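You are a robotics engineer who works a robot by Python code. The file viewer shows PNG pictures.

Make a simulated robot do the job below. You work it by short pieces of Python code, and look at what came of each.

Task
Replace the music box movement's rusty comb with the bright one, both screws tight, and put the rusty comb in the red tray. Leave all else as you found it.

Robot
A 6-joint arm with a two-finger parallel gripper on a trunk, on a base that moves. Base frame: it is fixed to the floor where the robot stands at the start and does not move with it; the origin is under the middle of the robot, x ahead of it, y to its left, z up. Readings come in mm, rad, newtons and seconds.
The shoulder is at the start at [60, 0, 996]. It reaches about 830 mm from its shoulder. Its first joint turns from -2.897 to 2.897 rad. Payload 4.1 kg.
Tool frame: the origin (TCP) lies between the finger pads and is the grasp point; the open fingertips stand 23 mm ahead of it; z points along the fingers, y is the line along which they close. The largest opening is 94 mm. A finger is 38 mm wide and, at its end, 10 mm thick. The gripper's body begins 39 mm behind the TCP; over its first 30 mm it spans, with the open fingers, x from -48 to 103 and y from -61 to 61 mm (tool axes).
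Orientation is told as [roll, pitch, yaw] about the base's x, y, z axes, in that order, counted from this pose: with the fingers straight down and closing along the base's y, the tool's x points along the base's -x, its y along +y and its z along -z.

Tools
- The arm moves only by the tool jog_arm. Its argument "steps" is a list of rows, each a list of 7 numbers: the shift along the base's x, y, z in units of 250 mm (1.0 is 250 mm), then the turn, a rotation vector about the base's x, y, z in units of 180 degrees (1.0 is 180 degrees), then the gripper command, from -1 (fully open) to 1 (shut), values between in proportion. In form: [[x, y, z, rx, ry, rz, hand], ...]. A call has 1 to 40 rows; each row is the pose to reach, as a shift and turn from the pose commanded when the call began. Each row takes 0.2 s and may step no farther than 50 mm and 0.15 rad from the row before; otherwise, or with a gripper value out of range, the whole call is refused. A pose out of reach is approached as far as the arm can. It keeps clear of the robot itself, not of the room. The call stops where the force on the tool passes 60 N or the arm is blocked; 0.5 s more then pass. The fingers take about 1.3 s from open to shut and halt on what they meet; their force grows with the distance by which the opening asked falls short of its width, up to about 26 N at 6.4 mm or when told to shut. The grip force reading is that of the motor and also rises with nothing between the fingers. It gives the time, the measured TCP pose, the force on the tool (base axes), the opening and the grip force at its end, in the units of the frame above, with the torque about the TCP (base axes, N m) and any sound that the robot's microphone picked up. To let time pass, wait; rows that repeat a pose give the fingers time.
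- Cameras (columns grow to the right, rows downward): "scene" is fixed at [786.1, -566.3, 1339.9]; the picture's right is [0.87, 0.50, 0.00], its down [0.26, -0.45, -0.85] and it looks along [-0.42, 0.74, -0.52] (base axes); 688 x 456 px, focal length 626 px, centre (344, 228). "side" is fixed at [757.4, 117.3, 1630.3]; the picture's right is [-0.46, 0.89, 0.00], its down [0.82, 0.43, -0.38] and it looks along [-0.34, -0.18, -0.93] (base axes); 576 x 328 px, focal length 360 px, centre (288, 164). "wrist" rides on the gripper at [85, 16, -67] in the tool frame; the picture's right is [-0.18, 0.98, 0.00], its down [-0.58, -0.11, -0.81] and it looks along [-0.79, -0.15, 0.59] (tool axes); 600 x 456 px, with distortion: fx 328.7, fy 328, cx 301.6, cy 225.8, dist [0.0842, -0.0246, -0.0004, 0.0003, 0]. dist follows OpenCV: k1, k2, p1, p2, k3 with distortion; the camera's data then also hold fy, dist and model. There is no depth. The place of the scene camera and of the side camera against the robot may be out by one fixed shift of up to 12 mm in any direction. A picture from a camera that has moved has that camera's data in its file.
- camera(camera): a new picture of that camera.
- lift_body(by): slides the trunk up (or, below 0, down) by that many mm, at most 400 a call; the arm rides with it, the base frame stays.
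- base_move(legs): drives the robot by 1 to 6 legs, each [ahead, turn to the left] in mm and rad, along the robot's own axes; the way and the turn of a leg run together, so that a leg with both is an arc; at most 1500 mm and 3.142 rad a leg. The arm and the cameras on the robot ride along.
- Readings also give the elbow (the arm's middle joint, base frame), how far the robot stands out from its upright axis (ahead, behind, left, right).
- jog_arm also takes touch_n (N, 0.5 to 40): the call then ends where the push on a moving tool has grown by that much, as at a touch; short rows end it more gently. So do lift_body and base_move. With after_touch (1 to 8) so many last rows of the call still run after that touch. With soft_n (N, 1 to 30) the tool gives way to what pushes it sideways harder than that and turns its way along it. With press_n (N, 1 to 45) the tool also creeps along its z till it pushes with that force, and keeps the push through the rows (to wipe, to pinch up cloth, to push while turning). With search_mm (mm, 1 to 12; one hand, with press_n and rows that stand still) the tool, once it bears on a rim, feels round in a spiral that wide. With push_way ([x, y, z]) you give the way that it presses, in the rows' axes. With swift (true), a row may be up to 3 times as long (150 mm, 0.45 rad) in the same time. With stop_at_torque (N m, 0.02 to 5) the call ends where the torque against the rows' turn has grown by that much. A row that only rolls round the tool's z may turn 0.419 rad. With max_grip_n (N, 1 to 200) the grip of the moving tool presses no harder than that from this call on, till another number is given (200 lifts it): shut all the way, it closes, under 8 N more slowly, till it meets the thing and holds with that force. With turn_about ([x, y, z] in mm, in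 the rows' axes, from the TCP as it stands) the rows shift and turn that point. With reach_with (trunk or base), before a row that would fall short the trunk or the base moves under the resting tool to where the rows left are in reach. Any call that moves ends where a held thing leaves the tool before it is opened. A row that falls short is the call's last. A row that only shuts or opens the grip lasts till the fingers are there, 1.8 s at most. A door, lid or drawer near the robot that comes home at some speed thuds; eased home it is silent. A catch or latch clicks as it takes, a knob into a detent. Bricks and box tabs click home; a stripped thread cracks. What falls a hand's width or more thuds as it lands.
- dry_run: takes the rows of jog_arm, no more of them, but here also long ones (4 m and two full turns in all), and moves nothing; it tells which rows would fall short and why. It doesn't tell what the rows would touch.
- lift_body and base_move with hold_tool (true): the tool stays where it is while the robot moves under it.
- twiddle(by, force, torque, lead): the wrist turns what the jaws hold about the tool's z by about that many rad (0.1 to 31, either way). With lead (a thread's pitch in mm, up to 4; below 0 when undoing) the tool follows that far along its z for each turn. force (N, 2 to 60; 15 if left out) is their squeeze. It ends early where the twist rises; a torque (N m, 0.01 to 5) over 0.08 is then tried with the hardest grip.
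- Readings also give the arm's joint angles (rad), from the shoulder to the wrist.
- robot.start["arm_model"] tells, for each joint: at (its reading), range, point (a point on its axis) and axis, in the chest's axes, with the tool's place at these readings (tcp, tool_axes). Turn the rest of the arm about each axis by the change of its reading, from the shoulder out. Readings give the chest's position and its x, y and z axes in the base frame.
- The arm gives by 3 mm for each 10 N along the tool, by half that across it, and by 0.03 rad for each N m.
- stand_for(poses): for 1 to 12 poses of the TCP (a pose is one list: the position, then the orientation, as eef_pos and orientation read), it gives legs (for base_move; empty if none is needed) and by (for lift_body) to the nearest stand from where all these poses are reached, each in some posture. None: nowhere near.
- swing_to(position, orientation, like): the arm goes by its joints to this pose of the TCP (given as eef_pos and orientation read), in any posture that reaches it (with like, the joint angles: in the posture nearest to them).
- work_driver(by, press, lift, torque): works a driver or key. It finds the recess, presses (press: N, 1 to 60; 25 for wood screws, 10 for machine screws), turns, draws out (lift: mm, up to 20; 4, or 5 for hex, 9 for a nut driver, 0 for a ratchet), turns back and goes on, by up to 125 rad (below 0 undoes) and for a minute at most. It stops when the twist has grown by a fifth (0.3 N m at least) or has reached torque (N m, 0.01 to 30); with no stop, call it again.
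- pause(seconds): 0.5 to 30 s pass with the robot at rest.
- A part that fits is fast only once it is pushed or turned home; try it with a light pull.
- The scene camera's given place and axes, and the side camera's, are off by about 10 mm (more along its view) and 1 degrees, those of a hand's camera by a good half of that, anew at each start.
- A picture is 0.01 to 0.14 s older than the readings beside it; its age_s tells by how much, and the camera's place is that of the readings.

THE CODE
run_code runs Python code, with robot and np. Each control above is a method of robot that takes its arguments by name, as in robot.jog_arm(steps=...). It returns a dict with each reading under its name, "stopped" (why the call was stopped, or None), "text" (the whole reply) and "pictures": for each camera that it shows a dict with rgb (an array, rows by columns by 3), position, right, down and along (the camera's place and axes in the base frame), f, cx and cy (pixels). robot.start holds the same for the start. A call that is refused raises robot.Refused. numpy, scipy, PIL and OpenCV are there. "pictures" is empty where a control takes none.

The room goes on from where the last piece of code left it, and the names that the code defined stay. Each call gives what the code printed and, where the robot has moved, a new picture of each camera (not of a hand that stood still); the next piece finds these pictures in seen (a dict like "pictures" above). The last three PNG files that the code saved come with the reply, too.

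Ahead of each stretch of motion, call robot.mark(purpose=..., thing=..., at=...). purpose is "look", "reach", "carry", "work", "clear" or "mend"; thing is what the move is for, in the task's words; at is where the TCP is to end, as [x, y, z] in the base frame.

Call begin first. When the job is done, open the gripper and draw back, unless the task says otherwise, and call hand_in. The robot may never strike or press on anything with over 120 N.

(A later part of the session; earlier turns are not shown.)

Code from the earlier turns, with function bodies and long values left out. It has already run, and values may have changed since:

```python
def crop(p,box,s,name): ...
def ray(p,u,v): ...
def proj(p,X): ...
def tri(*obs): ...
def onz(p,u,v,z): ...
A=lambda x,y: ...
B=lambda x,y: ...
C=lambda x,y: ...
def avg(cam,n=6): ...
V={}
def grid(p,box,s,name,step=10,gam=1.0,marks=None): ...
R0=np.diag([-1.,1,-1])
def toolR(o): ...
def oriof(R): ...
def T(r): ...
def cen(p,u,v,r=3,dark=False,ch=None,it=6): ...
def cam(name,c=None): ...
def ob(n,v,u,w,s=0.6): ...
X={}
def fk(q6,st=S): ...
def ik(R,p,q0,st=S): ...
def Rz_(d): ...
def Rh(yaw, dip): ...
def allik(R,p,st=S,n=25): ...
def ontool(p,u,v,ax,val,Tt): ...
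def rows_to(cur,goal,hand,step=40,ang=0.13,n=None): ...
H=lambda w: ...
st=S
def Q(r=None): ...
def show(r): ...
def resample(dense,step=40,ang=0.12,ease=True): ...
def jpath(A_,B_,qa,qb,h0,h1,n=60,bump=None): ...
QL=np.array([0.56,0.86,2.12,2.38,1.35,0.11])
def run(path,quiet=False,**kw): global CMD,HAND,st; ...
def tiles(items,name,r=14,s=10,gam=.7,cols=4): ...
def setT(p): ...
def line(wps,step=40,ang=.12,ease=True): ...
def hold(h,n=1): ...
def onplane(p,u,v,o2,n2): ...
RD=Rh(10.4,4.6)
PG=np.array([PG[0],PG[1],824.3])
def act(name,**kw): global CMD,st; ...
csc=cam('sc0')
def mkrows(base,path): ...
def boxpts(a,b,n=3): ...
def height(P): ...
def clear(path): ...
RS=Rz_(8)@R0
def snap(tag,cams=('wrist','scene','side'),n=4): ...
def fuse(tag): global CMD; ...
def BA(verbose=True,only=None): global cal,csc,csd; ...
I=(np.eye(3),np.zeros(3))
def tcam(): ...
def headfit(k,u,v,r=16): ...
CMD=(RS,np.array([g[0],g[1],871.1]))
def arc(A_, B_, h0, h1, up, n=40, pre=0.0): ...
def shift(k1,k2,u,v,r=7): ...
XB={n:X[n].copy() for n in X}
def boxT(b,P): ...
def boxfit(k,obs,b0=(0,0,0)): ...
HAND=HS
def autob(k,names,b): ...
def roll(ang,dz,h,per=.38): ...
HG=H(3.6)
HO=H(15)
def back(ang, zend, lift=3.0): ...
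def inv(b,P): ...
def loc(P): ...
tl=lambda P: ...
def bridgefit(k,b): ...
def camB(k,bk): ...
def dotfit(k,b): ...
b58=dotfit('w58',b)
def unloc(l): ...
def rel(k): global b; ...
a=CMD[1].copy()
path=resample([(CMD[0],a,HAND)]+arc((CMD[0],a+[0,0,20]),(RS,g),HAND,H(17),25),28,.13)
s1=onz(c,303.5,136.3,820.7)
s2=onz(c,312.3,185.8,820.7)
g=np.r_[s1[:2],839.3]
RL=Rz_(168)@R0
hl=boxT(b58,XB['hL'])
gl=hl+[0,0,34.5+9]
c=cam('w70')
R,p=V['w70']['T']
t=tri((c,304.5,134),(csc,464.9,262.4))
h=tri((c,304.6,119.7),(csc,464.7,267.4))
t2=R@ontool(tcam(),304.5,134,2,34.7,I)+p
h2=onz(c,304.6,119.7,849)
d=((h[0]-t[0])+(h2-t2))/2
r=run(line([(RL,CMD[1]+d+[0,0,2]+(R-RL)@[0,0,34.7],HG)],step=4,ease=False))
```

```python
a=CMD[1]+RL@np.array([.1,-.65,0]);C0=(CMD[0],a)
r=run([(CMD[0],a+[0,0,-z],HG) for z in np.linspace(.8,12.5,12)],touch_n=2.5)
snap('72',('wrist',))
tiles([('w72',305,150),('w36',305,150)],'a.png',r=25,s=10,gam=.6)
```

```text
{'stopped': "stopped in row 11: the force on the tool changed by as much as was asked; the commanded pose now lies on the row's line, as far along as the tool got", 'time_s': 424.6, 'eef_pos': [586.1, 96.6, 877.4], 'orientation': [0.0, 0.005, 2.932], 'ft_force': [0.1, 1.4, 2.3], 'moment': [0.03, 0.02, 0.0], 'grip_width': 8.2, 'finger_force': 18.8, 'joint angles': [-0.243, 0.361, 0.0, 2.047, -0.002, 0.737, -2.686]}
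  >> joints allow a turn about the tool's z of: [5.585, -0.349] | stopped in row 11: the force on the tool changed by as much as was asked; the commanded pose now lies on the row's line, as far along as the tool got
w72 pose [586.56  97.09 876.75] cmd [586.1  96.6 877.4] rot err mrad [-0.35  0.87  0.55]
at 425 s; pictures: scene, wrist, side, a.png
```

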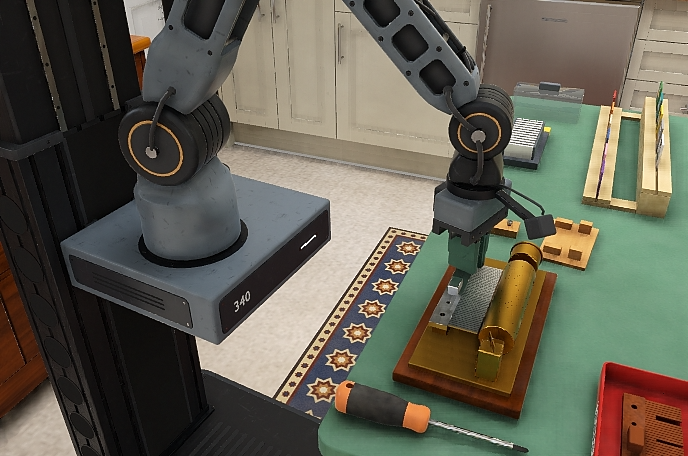

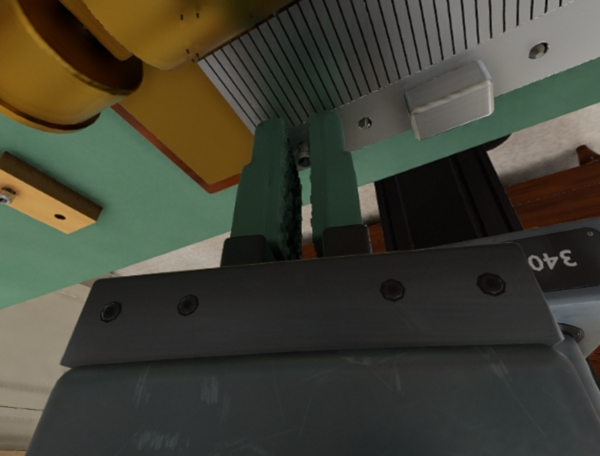

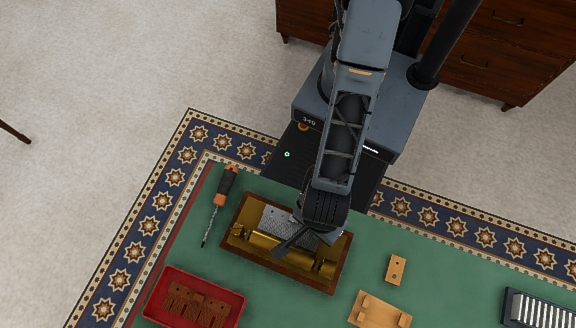

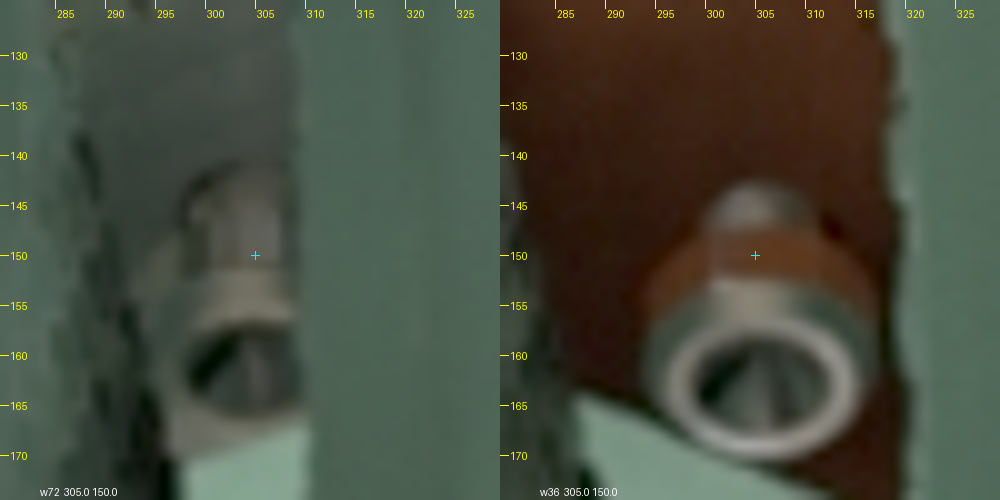

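```python
CMD=(RL,np.r_[a[:2],876.4])
robot.mark(purpose='work',thing='left comb screw: spin it in',at=list(CMD[1]-[0,0,2]))
r=run(roll(-5.4,-.9,HG),stop_at_torque=.15);snap('73',('wrist',))
if not r['stopped']:
    C1=CMD
    r=run([(CMD[0],CMD[1]+[0,0,z],HG) for z in(.8,1.6,2.4,3.2,4)],touch_n=4.5);snap('74',('wrist',))
    tiles([('w72',305,150),('w73',305,150),('w74',305,150)],'a.png',r=25,s=9,gam=.6)
```

```text
{'stopped': None, 'time_s': 428.2, 'eef_pos': [586.0, 96.8, 877.0], 'orientation': [-0.003, 0.008, -2.472], 'ft_force': [-0.6, 1.9, 1.5], 'moment': [0.04, 0.0, 0.0], 'grip_width': 7.6, 'finger_force': 18.4, 'joint angles': [-0.239, 0.361, 0.0, 2.051, 0.01, 0.731, 2.709]}
  >> joints allow a turn about the tool's z of: [0.175, -5.585]
w73 pose [586.09  97.24 877.25] cmd [587.51  97.58 875.5 ] rot err mrad [ 6.99 -4.45 -4.29]
{'stopped': "stopped in row 5: the force on the tool changed by as much as was asked; the commanded pose now lies on the row's line, as far along as the tool got", 'time_s': 429.6, 'eef_pos': [585.9, 96.7, 877.0], 'orientation': [-0.002, 0.009, -2.468], 'ft_force': [-0.4, 1.5, -1.7], 'moment': [0.06, -0.03, -0.02], 'grip_width': 7.6, 'finger_force': 18.1, 'joint angles': [-0.239, 0.36, 0.0, 2.051, 0.01, 0.731, 2.704]}
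  >> joints allow a turn about the tool's z of: [0.175, -5.585] | stopped in row 5: the force on the tool changed by as much as was asked; the commanded pose now lies on the row's line, as far along as the tool got
w74 pose [586.08  97.16 876.37] cmd [585.9  96.7 877. ] rot err mrad [-1.6  -0.44 -0.29]
at 430 s; pictures: scene, wrist, side, a.png
```

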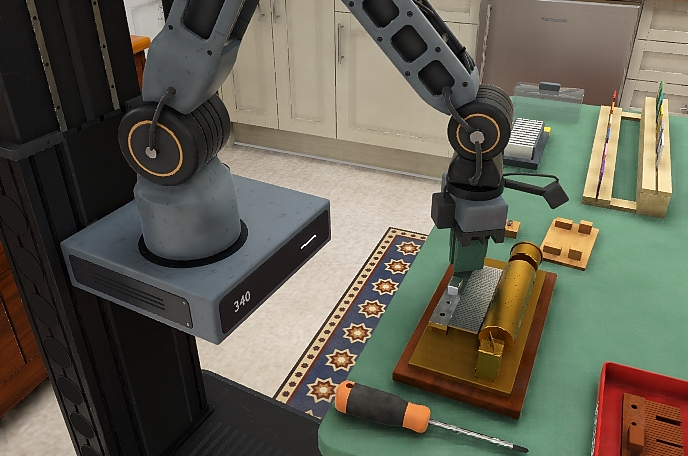

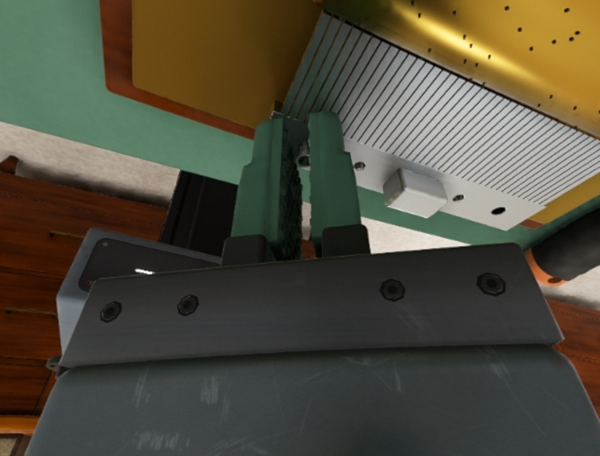

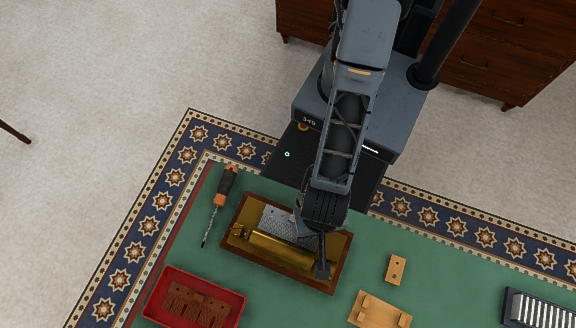

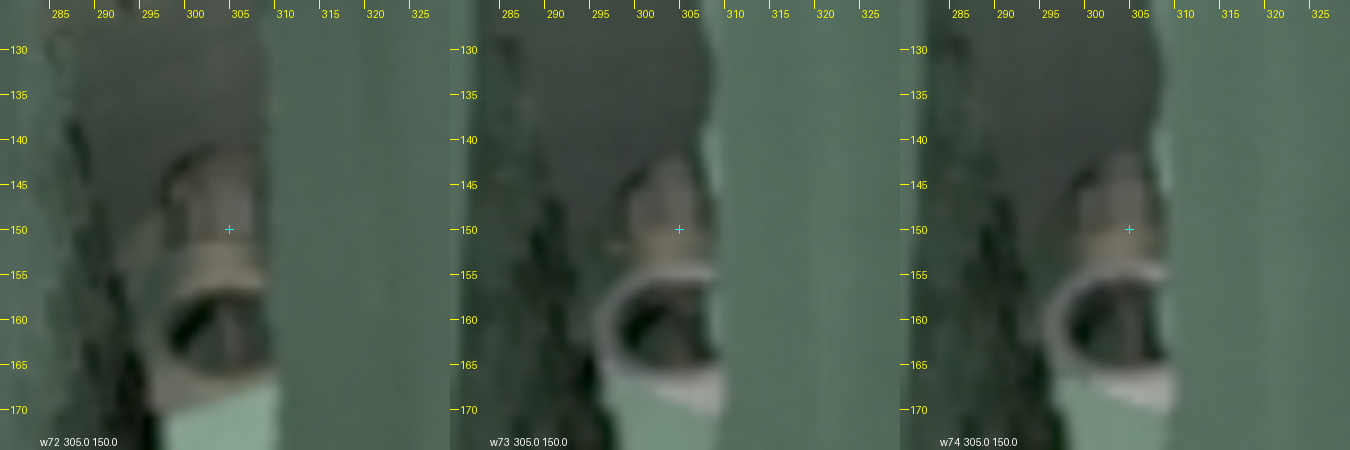

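```python
CMD=(C1[0],np.r_[C1[1][:2],876.7])
def spin_in(tag,plan):
    for i,(z,dz) in enumerate(plan):
        r=back(5.4,z,lift=2.5)
        if r['stopped']:show(r);return
        snap(f'{tag}{i}',('wrist',),3)
        r=run(hold(HG),quiet=True)
        r=run(roll(-5.4,dz,HG),stop_at_torque=.15)
        if r['stopped']:return
spin_in('75',[(875.3,-.7),(874.9,-.5),(874.6,-.3)])
snap('76',('wrist','scene'))
tiles([(k,305,152) for k in('w750','w751','w752','w76') if k in V],'a.png',r=22,s=8)
print([shift('sc66','sc76',*q) for q in[(393,374),(519,413),(556,274)]])
```

```text
w750 pose [585.86  96.73 874.67] cmd [587.51  97.58 875.3 ] rot err mrad [-2.88 -5.68  5.33]
{'stopped': None, 'time_s': 438.9, 'eef_pos': [585.1, 97.6, 875.2], 'orientation': [0.003, 0.006, -2.471], 'ft_force': [-0.4, 2.0, 0.2], 'moment': [0.0, 0.04, -0.02], 'grip_width': 7.9, 'finger_force': 19.6, 'joint angles': [-0.241, 0.363, 0.0, 2.053, 0.007, 0.724, 2.71]}
  >> joints allow a turn about the tool's z of: [0.175, -5.585]
w751 pose [586.1   97.32 875.08] cmd [587.51  97.58 874.9 ] rot err mrad [-3.13 -3.24  4.18]
{'stopped': None, 'time_s': 448.0, 'eef_pos': [586.5, 96.9, 875.1], 'orientation': [-0.001, 0.004, -2.473], 'ft_force': [-0.9, 1.5, 1.6], 'moment': [0.01, -0.02, 0.03], 'grip_width': 7.5, 'finger_force': 18.1, 'joint angles': [-0.241, 0.365, 0.0, 2.049, 0.005, 0.731, 2.712]}
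  >> joints allow a turn about the tool's z of: [0.175, -5.585]
w752 pose [585.97  97.28 873.82] cmd [587.51  97.58 874.6 ] rot err mrad [-0.64 -8.05  0.89]
{'stopped': None, 'time_s': 457.0, 'eef_pos': [586.8, 96.8, 874.2], 'orientation': [0.0, 0.012, -2.474], 'ft_force': [1.9, 2.5, 0.4], 'moment': [0.04, -0.03, 0.0], 'grip_width': 7.9, 'finger_force': 19.4, 'joint angles': [-0.239, 0.365, 0.0, 2.053, 0.009, 0.721, 2.71]}
  >> joints allow a turn about the tool's z of: [0.175, -5.585]
w76 pose [587.47  97.14 873.54] cmd [587.51  97.58 874.3 ] rot err mrad [ 6.3  -8.1  -6.51]
[array([ 0.02, -0.  ]), array([ 0.02, -0.05]), array([0.02, 0.03])]
at 457 s; pictures: scene, wrist, side, a.png
```

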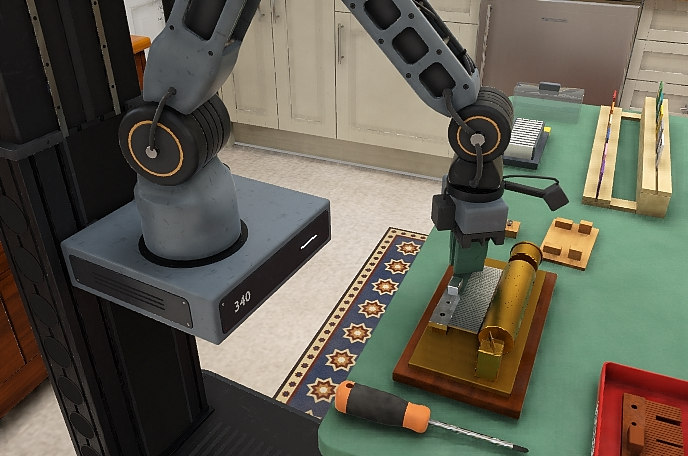

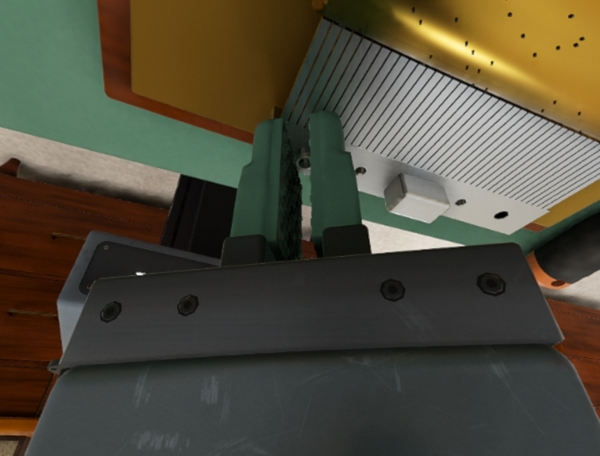

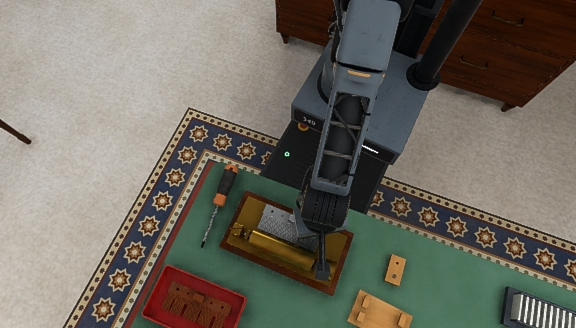

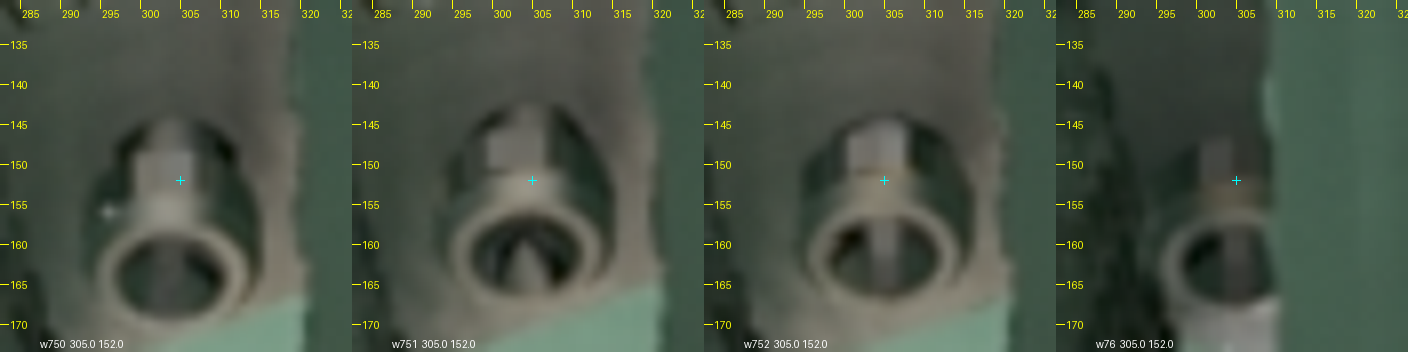

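```python
robot.mark(purpose='clear',thing='left comb screw',at=list(CMD[1]+[0,0,20]))
r=run(hold(H(17)));snap('77',('wrist',));fuse('77');a=CMD[1].copy()
g=np.r_[s2[:2],852.7]
robot.mark(purpose='reach',thing='right comb screw in the block',at=[g[0],g[1],839.3])
path=resample([(CMD[0],a,HAND)]+arc((CMD[0],a+[0,0,18]),(RS,g),HAND,H(17),25),28,.13)
r=run(path);snap('78')
tiles([('w77',305,155),('w78',*proj(cam('w78'),s2)[0])],'a.png',r=24,s=12)
```

```text
{'stopped': None, 'time_s': 457.5, 'eef_pos': [586.3, 96.0, 873.8], 'orientation': [-0.001, 0.004, -2.468], 'ft_force': [0.5, 0.0, -0.5], 'moment': [-0.01, -0.01, -0.01], 'grip_width': 16.9, 'finger_force': 0.1, 'joint angles': [-0.239, 0.367, 0.0, 2.051, 0.005, 0.73, 2.707]}
  >> mean force: [0.48, 0.89, -1.28] | joints allow a turn about the tool's z of: [0.175, -5.585]
w77 pose [586.94  96.74 873.64] cmd [587.51  97.58 874.3 ] rot err mrad [ 2.8  -2.67  0.5 ]
{'stopped': None, 'time_s': 462.7, 'eef_pos': [592.3, 287.6, 853.0], 'orientation': [0.001, -0.003, 0.141], 'ft_force': [0.3, 0.3, 0.1], 'moment': [0.0, 0.0, 0.0], 'grip_width': 16.9, 'finger_force': 0.0, 'joint angles': [-0.632, 0.63, 0.0, 1.686, 0.007, 0.829, 0.49]}
  >> joints allow a turn about the tool's z of: [2.443, -3.491]
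w78 pose [592.83 288.73 852.66] cmd [592.54 289.21 852.7 ] rot err mrad [ 1.49 -2.73  1.39]
at 463 s; pictures: scene, wrist, side, a.png
```

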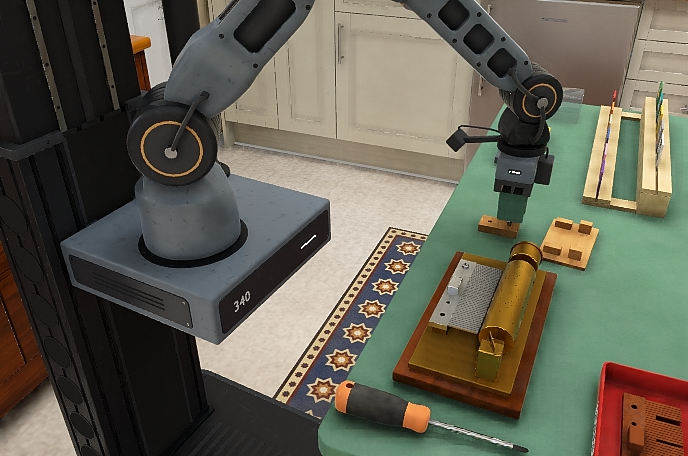

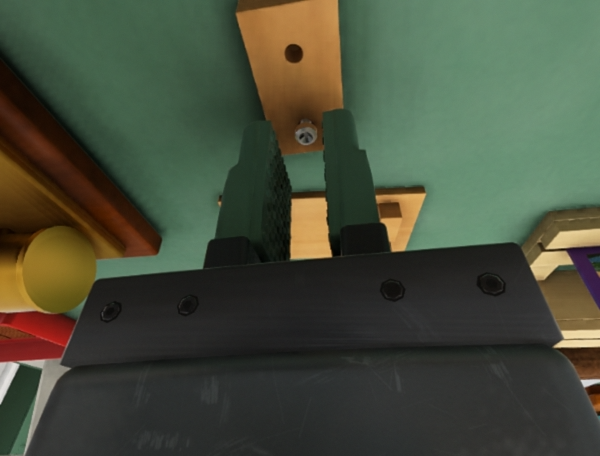

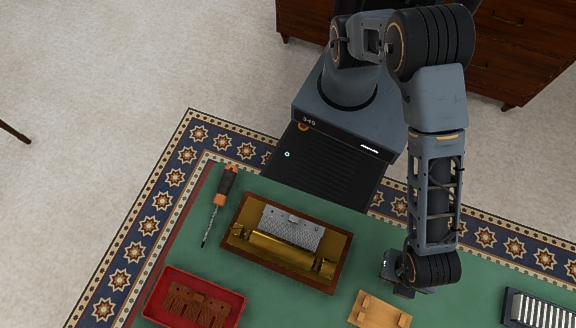

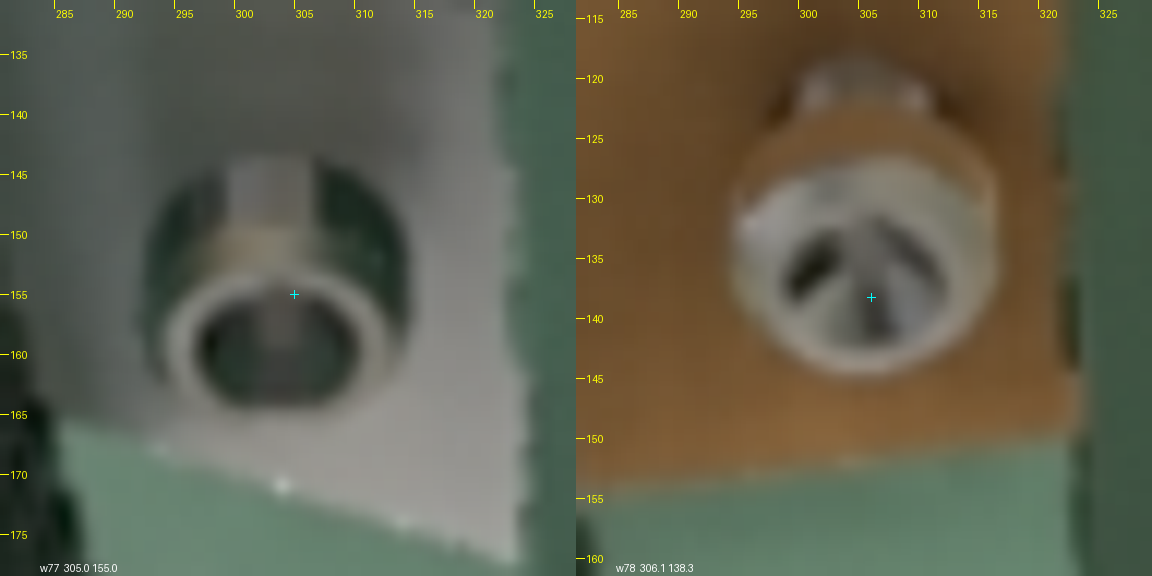

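```python
c=cam('w78');s2=onz(c,305.6,137.3,820.7);print(s2);fuse('78')
g=np.r_[s2[:2],839.1]
r=run(line([(RS,g,HAND)],step=6));snap('79',('wrist',),2)
r=run(hold(HG))
RR=Rz_(158)@R0
hr=boxT(b58,XB['hR']);gr=hr+[0,0,34.5+8.5]
robot.mark(purpose='carry',thing='right comb screw to the bright comb',at=list(hr+[0,0,27]))
r=run(line([(CMD[0],CMD[1]+[0,0,14],HG)],step=3,ease=False),touch_n=3);snap('80',('wrist','scene'),3)
if r['grip_width']>6 and not r['stopped']:
    r=run(resample(arc(CMD,(RR,gr),HG,HG,38),28,.13));snap('81')
    grid(V['w81'],(240,70,380,190),8,'b.png',10,.7,proj(cam('w81'),[hr]))
    grid(V['sc81'],(418,287,468,332),16,'c.png',5,.8)
tiles([(k,305,150) for k in('w79','w80')]+[('sc80',509,221)],'a.png',r=25,s=8)
```

```text
[592.02 289.01 820.7 ]
{'stopped': None, 'time_s': 464.0, 'eef_pos': [592.2, 289.8, 837.8], 'orientation': [0.001, -0.003, 0.141], 'ft_force': [-0.7, 0.4, 0.4], 'moment': [0.01, -0.01, 0.01], 'grip_width': 16.9, 'finger_force': 0.1, 'joint angles': [-0.634, 0.654, 0.0, 1.693, 0.007, 0.798, 0.492]}
  >> joints allow a turn about the tool's z of: [2.443, -3.491]
w79 pose [591.6  289.64 838.62] cmd [592.02 289.01 839.1 ] rot err mrad [ 1.77 -2.31  0.6 ]
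{'stopped': None, 'time_s': 464.9, 'eef_pos': [591.7, 289.7, 839.9], 'orientation': [-0.002, 0.001, 0.138], 'ft_force': [0.9, -0.3, -0.3], 'moment': [0.03, -0.02, 0.0], 'grip_width': 8.1, 'finger_force': 18.1, 'joint angles': [-0.634, 0.654, 0.0, 1.691, 0.005, 0.803, 0.494]}
  >> mean force: [0.12, 0.0, 0.03] | joints allow a turn about the tool's z of: [2.443, -3.491]
{'stopped': None, 'time_s': 466.2, 'eef_pos': [591.4, 289.6, 853.8], 'orientation': [0.0, 0.001, 0.138], 'ft_force': [-0.1, 0.2, 0.0], 'moment': [-0.03, 0.02, 0.0], 'grip_width': 8.1, 'finger_force': 18.0, 'joint angles': [-0.635, 0.628, 0.0, 1.686, 0.005, 0.833, 0.496]}
  >> joints allow a turn about the tool's z of: [2.443, -3.491]
w80 pose [591.51 290.13 853.36] cmd [592.02 289.01 853.1 ] rot err mrad [ 0.15  0.94 -0.34]
{'stopped': None, 'time_s': 471.0, 'eef_pos': [596.4, -7.0, 892.3], 'orientation': [0.002, 0.003, 2.76], 'ft_force': [-0.2, 0.1, 0.0], 'moment': [-0.02, 0.05, -0.01], 'grip_width': 8.1, 'finger_force': 18.4, 'joint angles': [0.021, 0.321, 0.0, 2.047, -0.003, 0.777, -2.775]}
  >> joints allow a turn about the tool's z of: [5.76, -0.175]
w81 pose [596.1   -5.92 892.41] cmd [596.57  -7.06 892.  ] rot err mrad [-2.33 -2.41  1.95]
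at 471 s; pictures: scene, wrist, side, b.png, c.png, a.png
```

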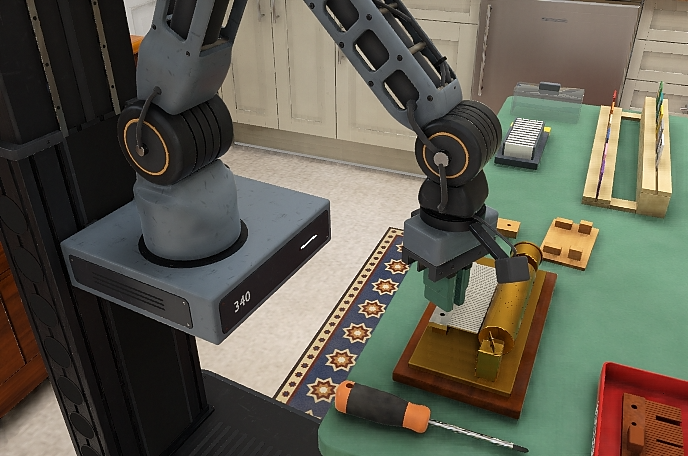

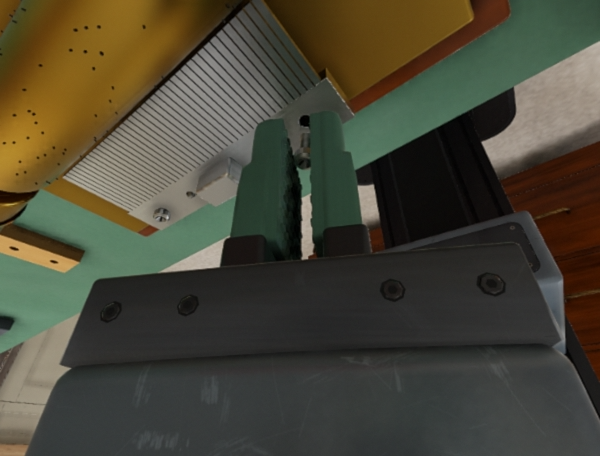

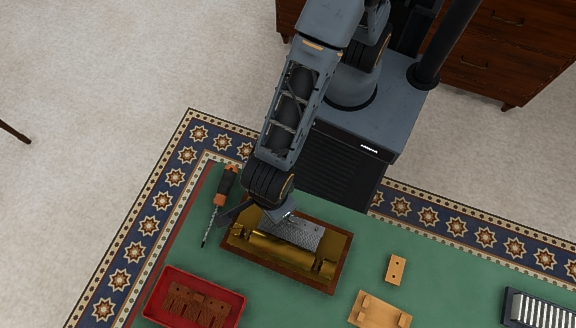

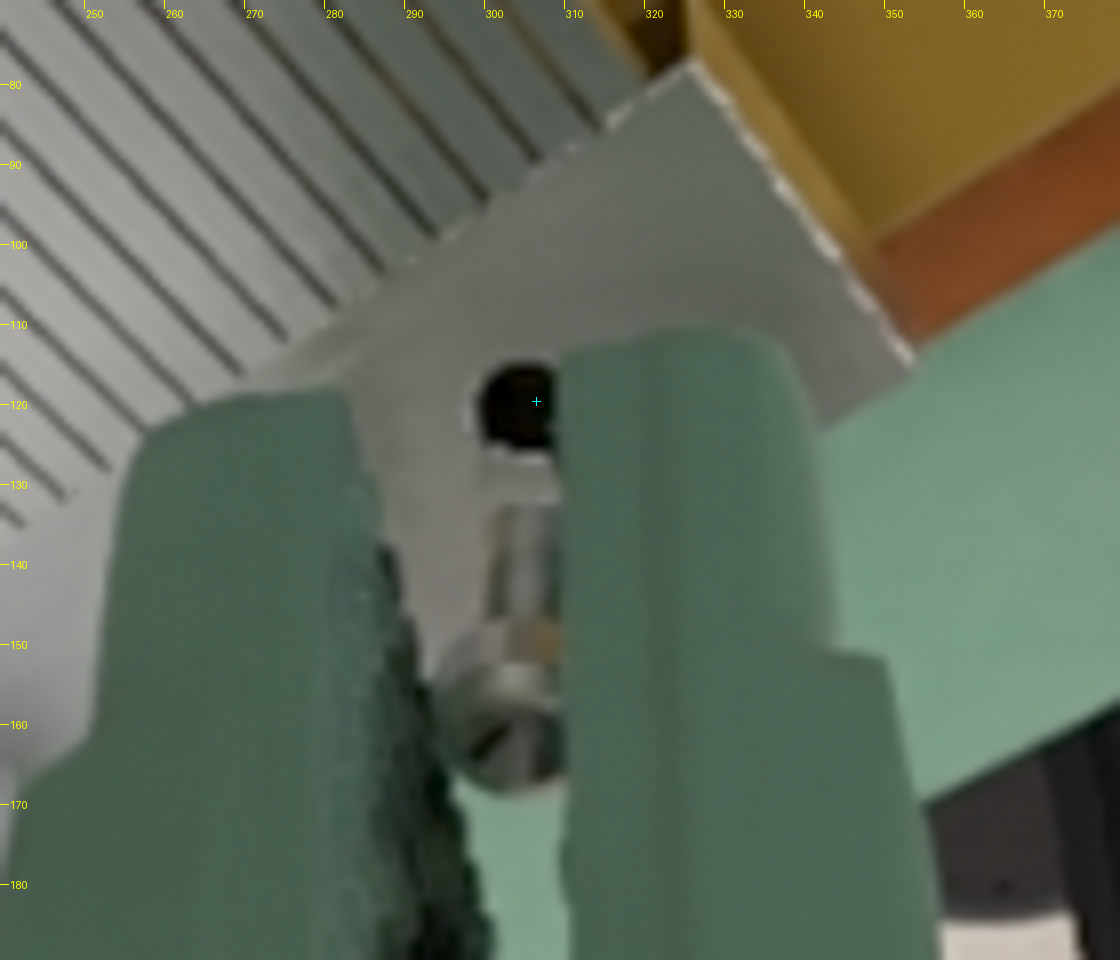

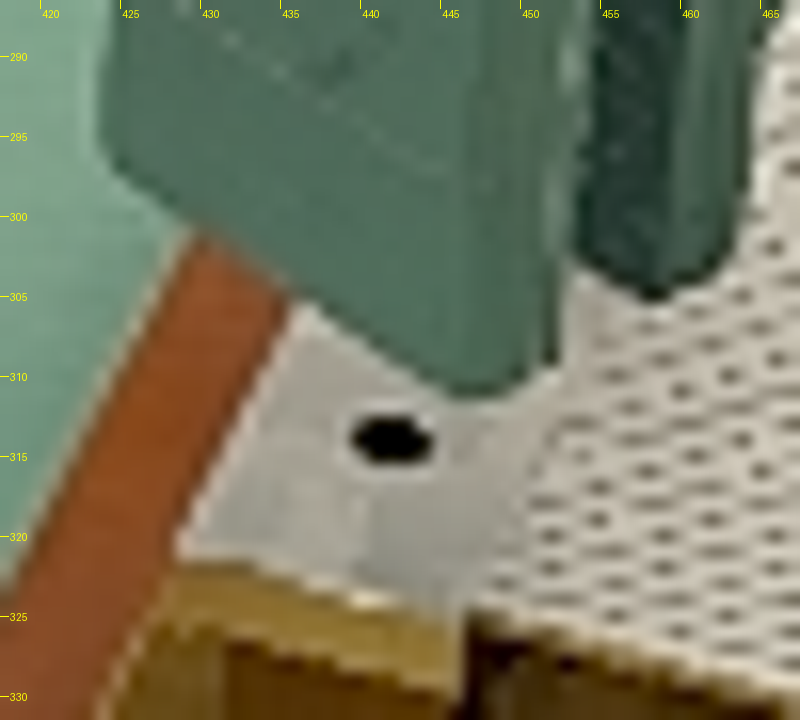

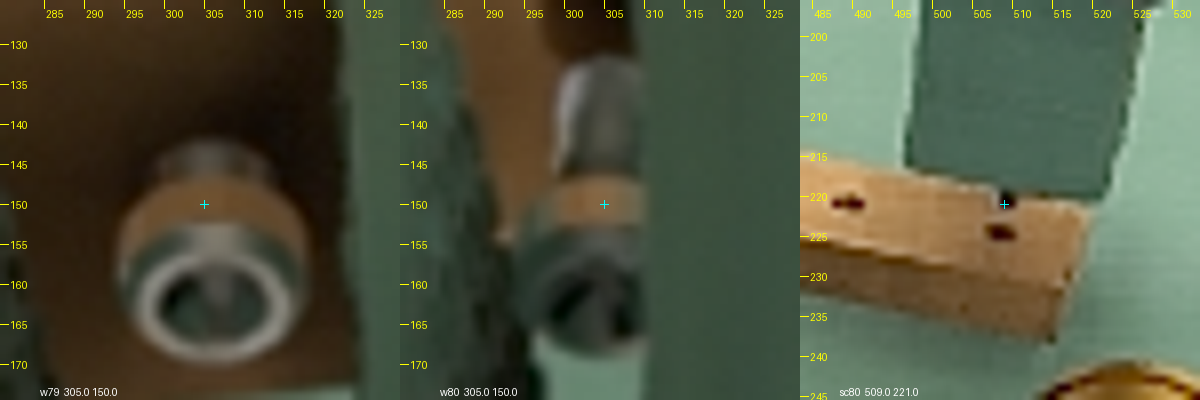

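```python
R,p=V['w80']['T'];print(R.T@(tri((cam('w80'),305,136.2),(csc,509.5,220.9))[0]-p))
c=cam('w81');R,p=V['w81']['T']
tt=ontool(tcam(),305,136.2,2,34.6,I);t2=R@tt+p;h2=onz(c,305.7,120.3,848.8);h=tri((c,305.7,120.3),(csc,442,314));print(tt,h2,h,h2-t2)
d=h2-t2;fuse('81')
r=run(line([(RR,CMD[1]+d+[0,0,2]+(R-RR)@[0,0,34.7],HG)],step=4,ease=False));snap('82',('wrist','scene'))
tiles([('w82',305,140),('sc82',442,314)],'a.png',r=20,s=14,gam=.7)
```

```text
[-0.63  0.01 34.1 ]
[-0.69 -0.14 34.6 ] [596.35  -6.51 848.8 ] (array([596.47,  -6.53, 848.56]), array([0.23, 0.23])) [ 0.75 -0.89 -9.01]
{'stopped': None, 'time_s': 471.7, 'eef_pos': [595.7, -6.9, 886.1], 'orientation': [0.001, 0.003, 2.756], 'ft_force': [-1.0, -0.7, -0.9], 'moment': [0.02, -0.01, 0.06], 'grip_width': 8.1, 'finger_force': 17.7, 'joint angles': [0.021, 0.337, 0.0, 2.051, -0.003, 0.759, -2.772]}
  >> joints allow a turn about the tool's z of: [5.76, -0.175]
w82 pose [596.13  -6.17 885.81] cmd [596.94  -6.9  885.4 ] rot err mrad [-2.61 -2.74 -1.45]
at 472 s; pictures: scene, wrist, side, a.png
```

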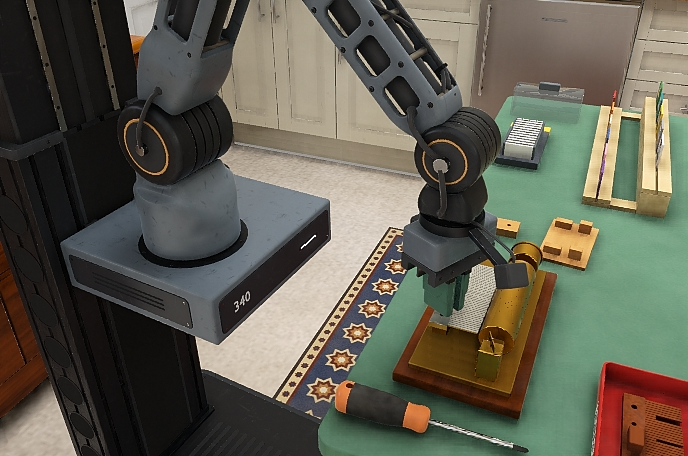

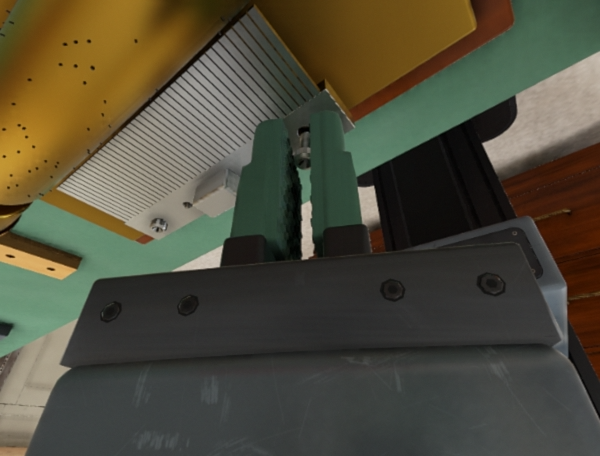

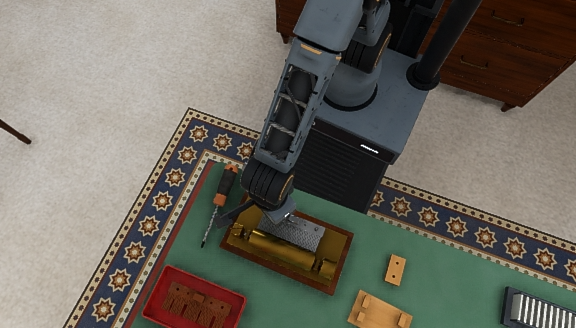

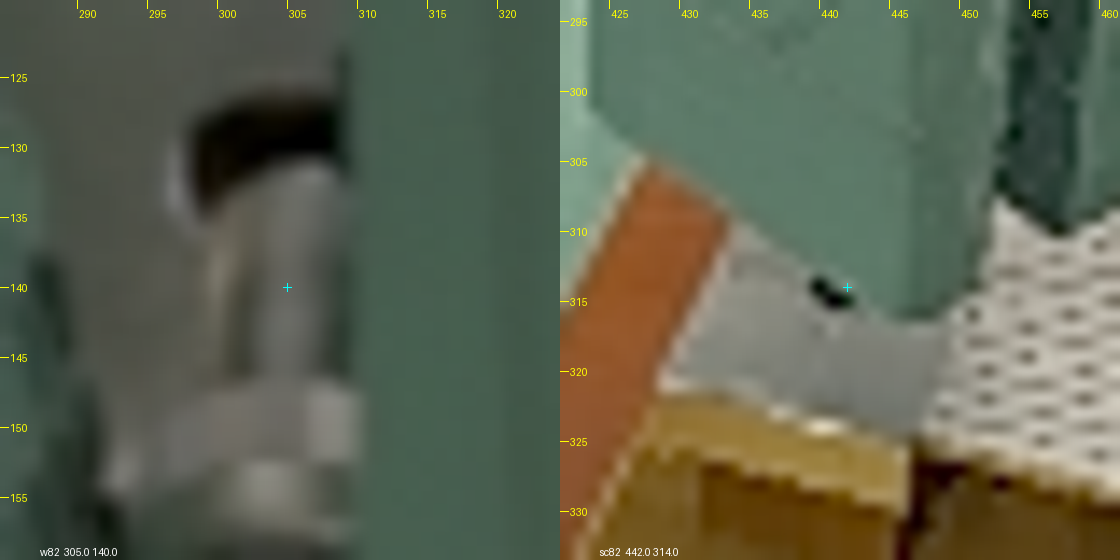

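```python
a=CMD[1]+RR@np.array([.2,-.2,0])
r=run([(CMD[0],a+[0,0,-z],HG) for z in np.linspace(.8,12,12)],touch_n=2.5)
snap('83',('wrist',));z=V['w83']['T'][1][2]
if r['stopped'] and z<878:
    CMD=(RR,np.r_[a[:2],z-.3])
    robot.mark(purpose='work',thing='right comb screw: spin it in',at=list(CMD[1]-[0,0,2]))
    r=run(roll(-5.4,-.8,HG),stop_at_torque=.15);snap('84',('wrist',))
    if not r['stopped']:
        C1=CMD
        r=run([(CMD[0],CMD[1]+[0,0,z],HG) for z in(.8,1.6,2.4,3.2,4)],touch_n=4.5);snap('85',('wrist',))
tiles([(k,305,150) for k in('w83','w84','w85') if k in V],'a.png',r=25,s=9,gam=.6)
```

```text
{'stopped': "stopped in row 11: the force on the tool changed by as much as was asked; the commanded pose now lies on the row's line, as far along as the tool got", 'time_s': 474.5, 'eef_pos': [597.4, -7.3, 875.4], 'orientation': [-0.001, 0.003, 2.756], 'ft_force': [0.1, 1.2, 2.1], 'moment': [0.06, 0.01, 0.01], 'grip_width': 8.1, 'finger_force': 18.3, 'joint angles': [0.023, 0.36, 0.0, 2.054, -0.002, 0.731, -2.773]}
  >> joints allow a turn about the tool's z of: [5.76, -0.175] | stopped in row 11: the force on the tool changed by as much as was asked; the commanded pose now lies on the row's line, as far along as the tool got
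w83 pose [597.69  -6.92 875.21] cmd [597.4  -7.3 875.4] rot err mrad [-0.64  0.1   0.89]
{'stopped': None, 'time_s': 478.3, 'eef_pos': [597.0, -7.7, 873.7], 'orientation': [-0.004, 0.001, -2.653], 'ft_force': [-1.8, 4.1, 1.3], 'moment': [0.04, 0.02, -0.04], 'grip_width': 8.1, 'finger_force': 18.2, 'joint angles': [0.024, 0.365, 0.0, 2.051, 0.005, 0.737, 2.628]}
  >> joints allow a turn about the tool's z of: [0.349, -5.585]
w84 pose [597.06  -6.8  874.39] cmd [597.2   -6.78 874.11] rot err mrad [ 2.99  1.31 -9.84]
{'stopped': "stopped in row 4: the force on the tool changed by as much as was asked; the commanded pose now lies on the row's line, as far along as the tool got", 'time_s': 479.5, 'eef_pos': [597.0, -7.6, 873.8], 'orientation': [-0.001, 0.0, -2.65], 'ft_force': [-1.0, 1.1, 1.5], 'moment': [0.06, 0.01, 0.0], 'grip_width': 8.1, 'finger_force': 18.2, 'joint angles': [0.023, 0.363, 0.0, 2.053, 0.003, 0.735, 2.627]}
  >> joints allow a turn about the tool's z of: [0.349, -5.585] | stopped in row 4: the force on the tool changed by as much as was asked; the commanded pose now lies on the row's line, as far along as the tool got
w85 pose [596.58  -6.78 874.3 ] cmd [597.   -7.6 873.8] rot err mrad [ 0.6  -0.53  0.87]
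at 480 s; pictures: scene, wrist, side, a.png
```

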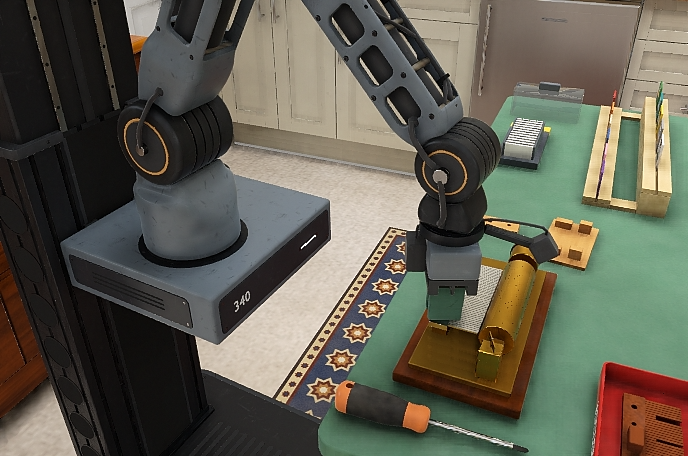

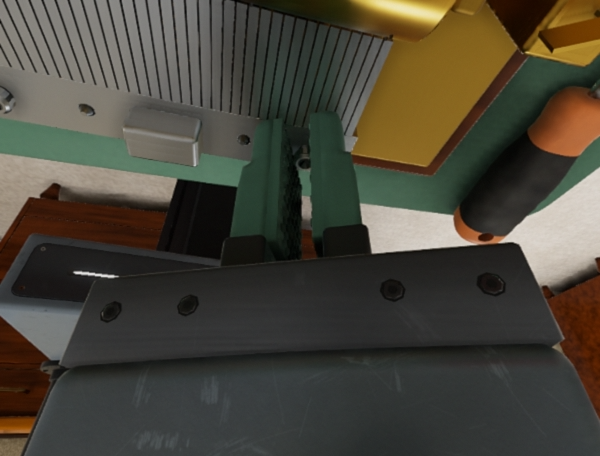

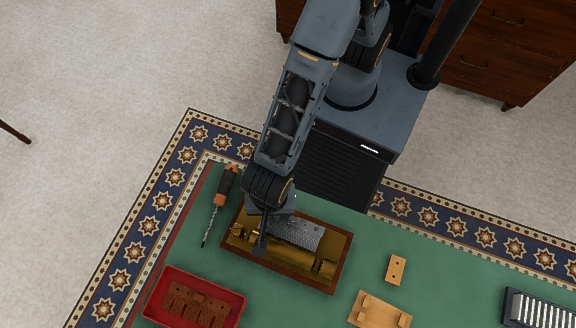

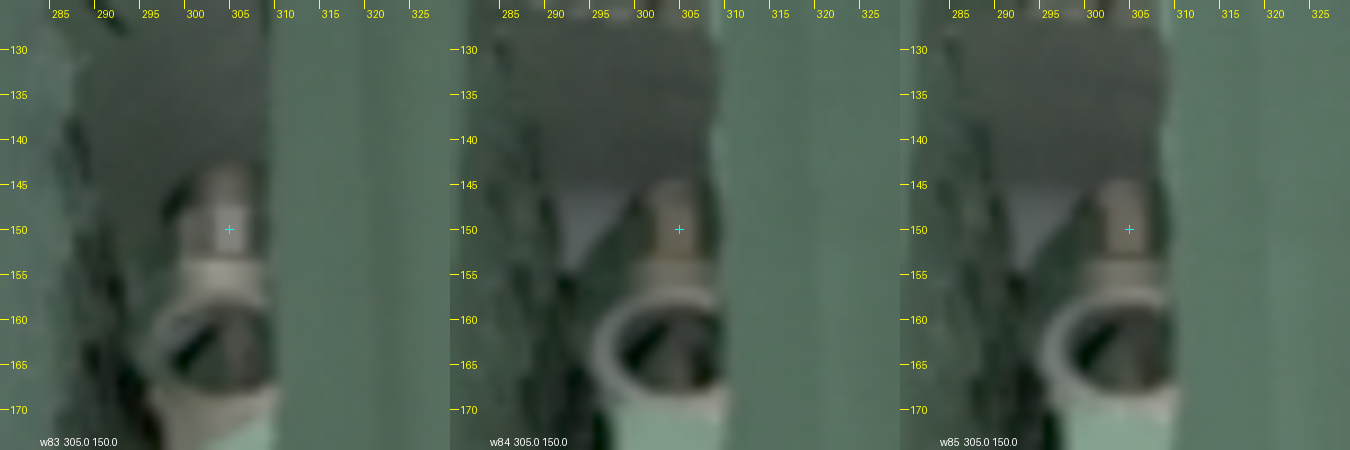

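```python
CMD=(C1[0],np.r_[C1[1][:2],874.3])
r=run([(CMD[0],CMD[1]+[-.25,.45,0],HO)],quiet=True)
spin_in('86',[(875.2,-.7),(874.8,-.5),(874.5,-.3)])
snap('87',('wrist','scene'))
tiles([(k,305,152) for k in('w860','w861','w862','w87') if k in V],'a.png',r=22,s=8)
print([shift('sc66','sc87',*q) for q in[(393,374),(519,413),(556,274)]])
```

```text
w860 pose [596.96  -6.36 875.67] cmd [596.95  -6.33 875.2 ] rot err mrad [ 4.11 -0.07 -1.23]
{'stopped': None, 'time_s': 488.8, 'eef_pos': [597.6, -6.0, 875.4], 'orientation': [0.002, 0.002, -2.646], 'ft_force': [0.6, 0.7, 1.1], 'moment': [0.06, 0.04, -0.02], 'grip_width': 7.6, 'finger_force': 16.6, 'joint angles': [0.021, 0.36, 0.0, 2.054, -0.002, 0.731, 2.63]}
  >> joints allow a turn about the tool's z of: [0.349, -5.585]
w861 pose [597.66  -5.82 875.64] cmd [596.95  -6.33 874.8 ] rot err mrad [ 3.69 -1.42 -3.89]
{'stopped': None, 'time_s': 497.8, 'eef_pos': [597.0, -7.2, 874.9], 'orientation': [-0.003, 0.006, -2.652], 'ft_force': [1.1, 2.7, 1.2], 'moment': [0.05, -0.01, 0.02], 'grip_width': 7.7, 'finger_force': 20.5, 'joint angles': [0.024, 0.361, 0.0, 2.054, 0.009, 0.731, 2.623]}
  >> joints allow a turn about the tool's z of: [0.349, -5.585]
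w862 pose [596.9   -7.41 875.37] cmd [596.95  -6.33 874.5 ] rot err mrad [5.14 1.37 0.45]
{'stopped': None, 'time_s': 506.9, 'eef_pos': [596.1, -7.9, 875.3], 'orientation': [-0.004, 0.003, -2.645], 'ft_force': [-0.4, 1.3, 1.5], 'moment': [0.07, 0.03, 0.03], 'grip_width': 7.4, 'finger_force': 20.2, 'joint angles': [0.024, 0.363, 0.0, 2.053, 0.005, 0.735, 2.621]}
  >> joints allow a turn about the tool's z of: [0.349, -5.585]
w87 pose [596.07  -6.86 874.83] cmd [596.95  -6.33 874.2 ] rot err mrad [ 3.74  0.42 -3.7 ]
[array([0.15, 0.01]), array([ 0.09, -0.17]), array([-0.01,  0.05])]
at 507 s; pictures: scene, wrist, side, a.png
```

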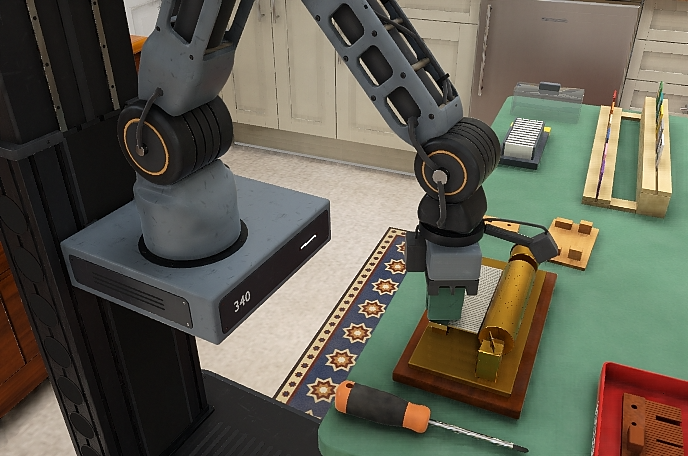

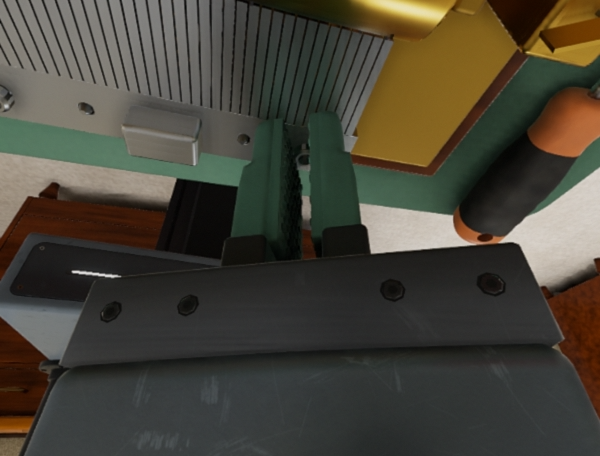

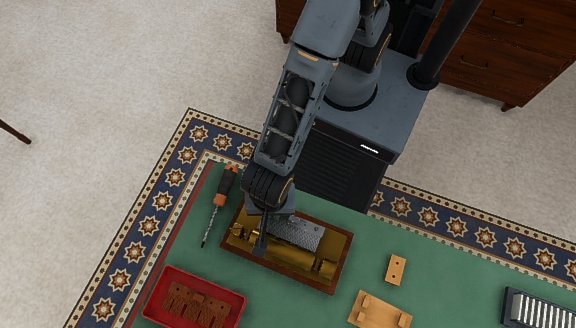

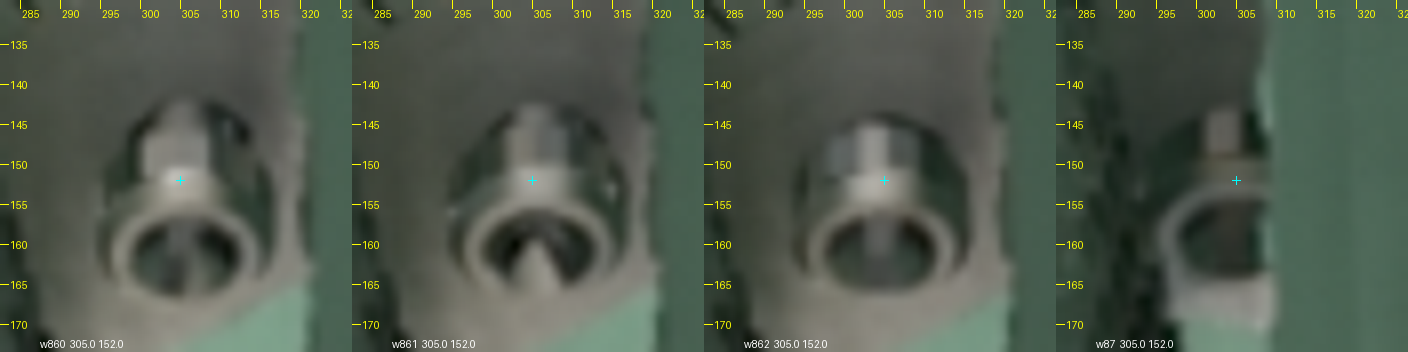

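```python
print([shift('sc5','sc87',*q) for q in[(427,420),(520,447),(404,415)]],[shift('sd5','sd81',*q,r=6) for q in[(218,201),(203,243)]])
def cont(dense):
    q=Q();out=[]
    for R,p,h in dense:
        q,e=ik(R,p,q,st);out.append(np.r_[q,e])
    return np.array(out)
up=(CMD[0],CMD[1]+[0,0,35])
D=[(CMD[0],CMD[1],H(17))]+jpath(up,(RD,PG+[-5,-1,48]),Q(),QL,H(17),H(48),bump=[0,-45,55])+[(RD,PG+[0,0,3],H(48))]
path=resample(D,34,.13);print(len(path),clear(path),cont(path).max(0))
print(robot.dry_run(steps=mkrows(CMD,path))['text'])
```

```text
[array([ 0.35, -0.44]), array([ 0.48, -0.12]), array([-0.15,  1.95])] [array([-0.36,  0.43]), array([0.12, 0.17])]
24 [  5.  28.  48.  44.  44.  46.  67.  69.  63.  69.  71.  67.  57.  57.  46.  42.  38.  29.  20.  11.  23.  16. -18. -27.] [0.78 0.83 2.48 2.2  1.55 2.62 0.  ]
every row is in reach
at 507 s; pictures: scene, wrist, side
```

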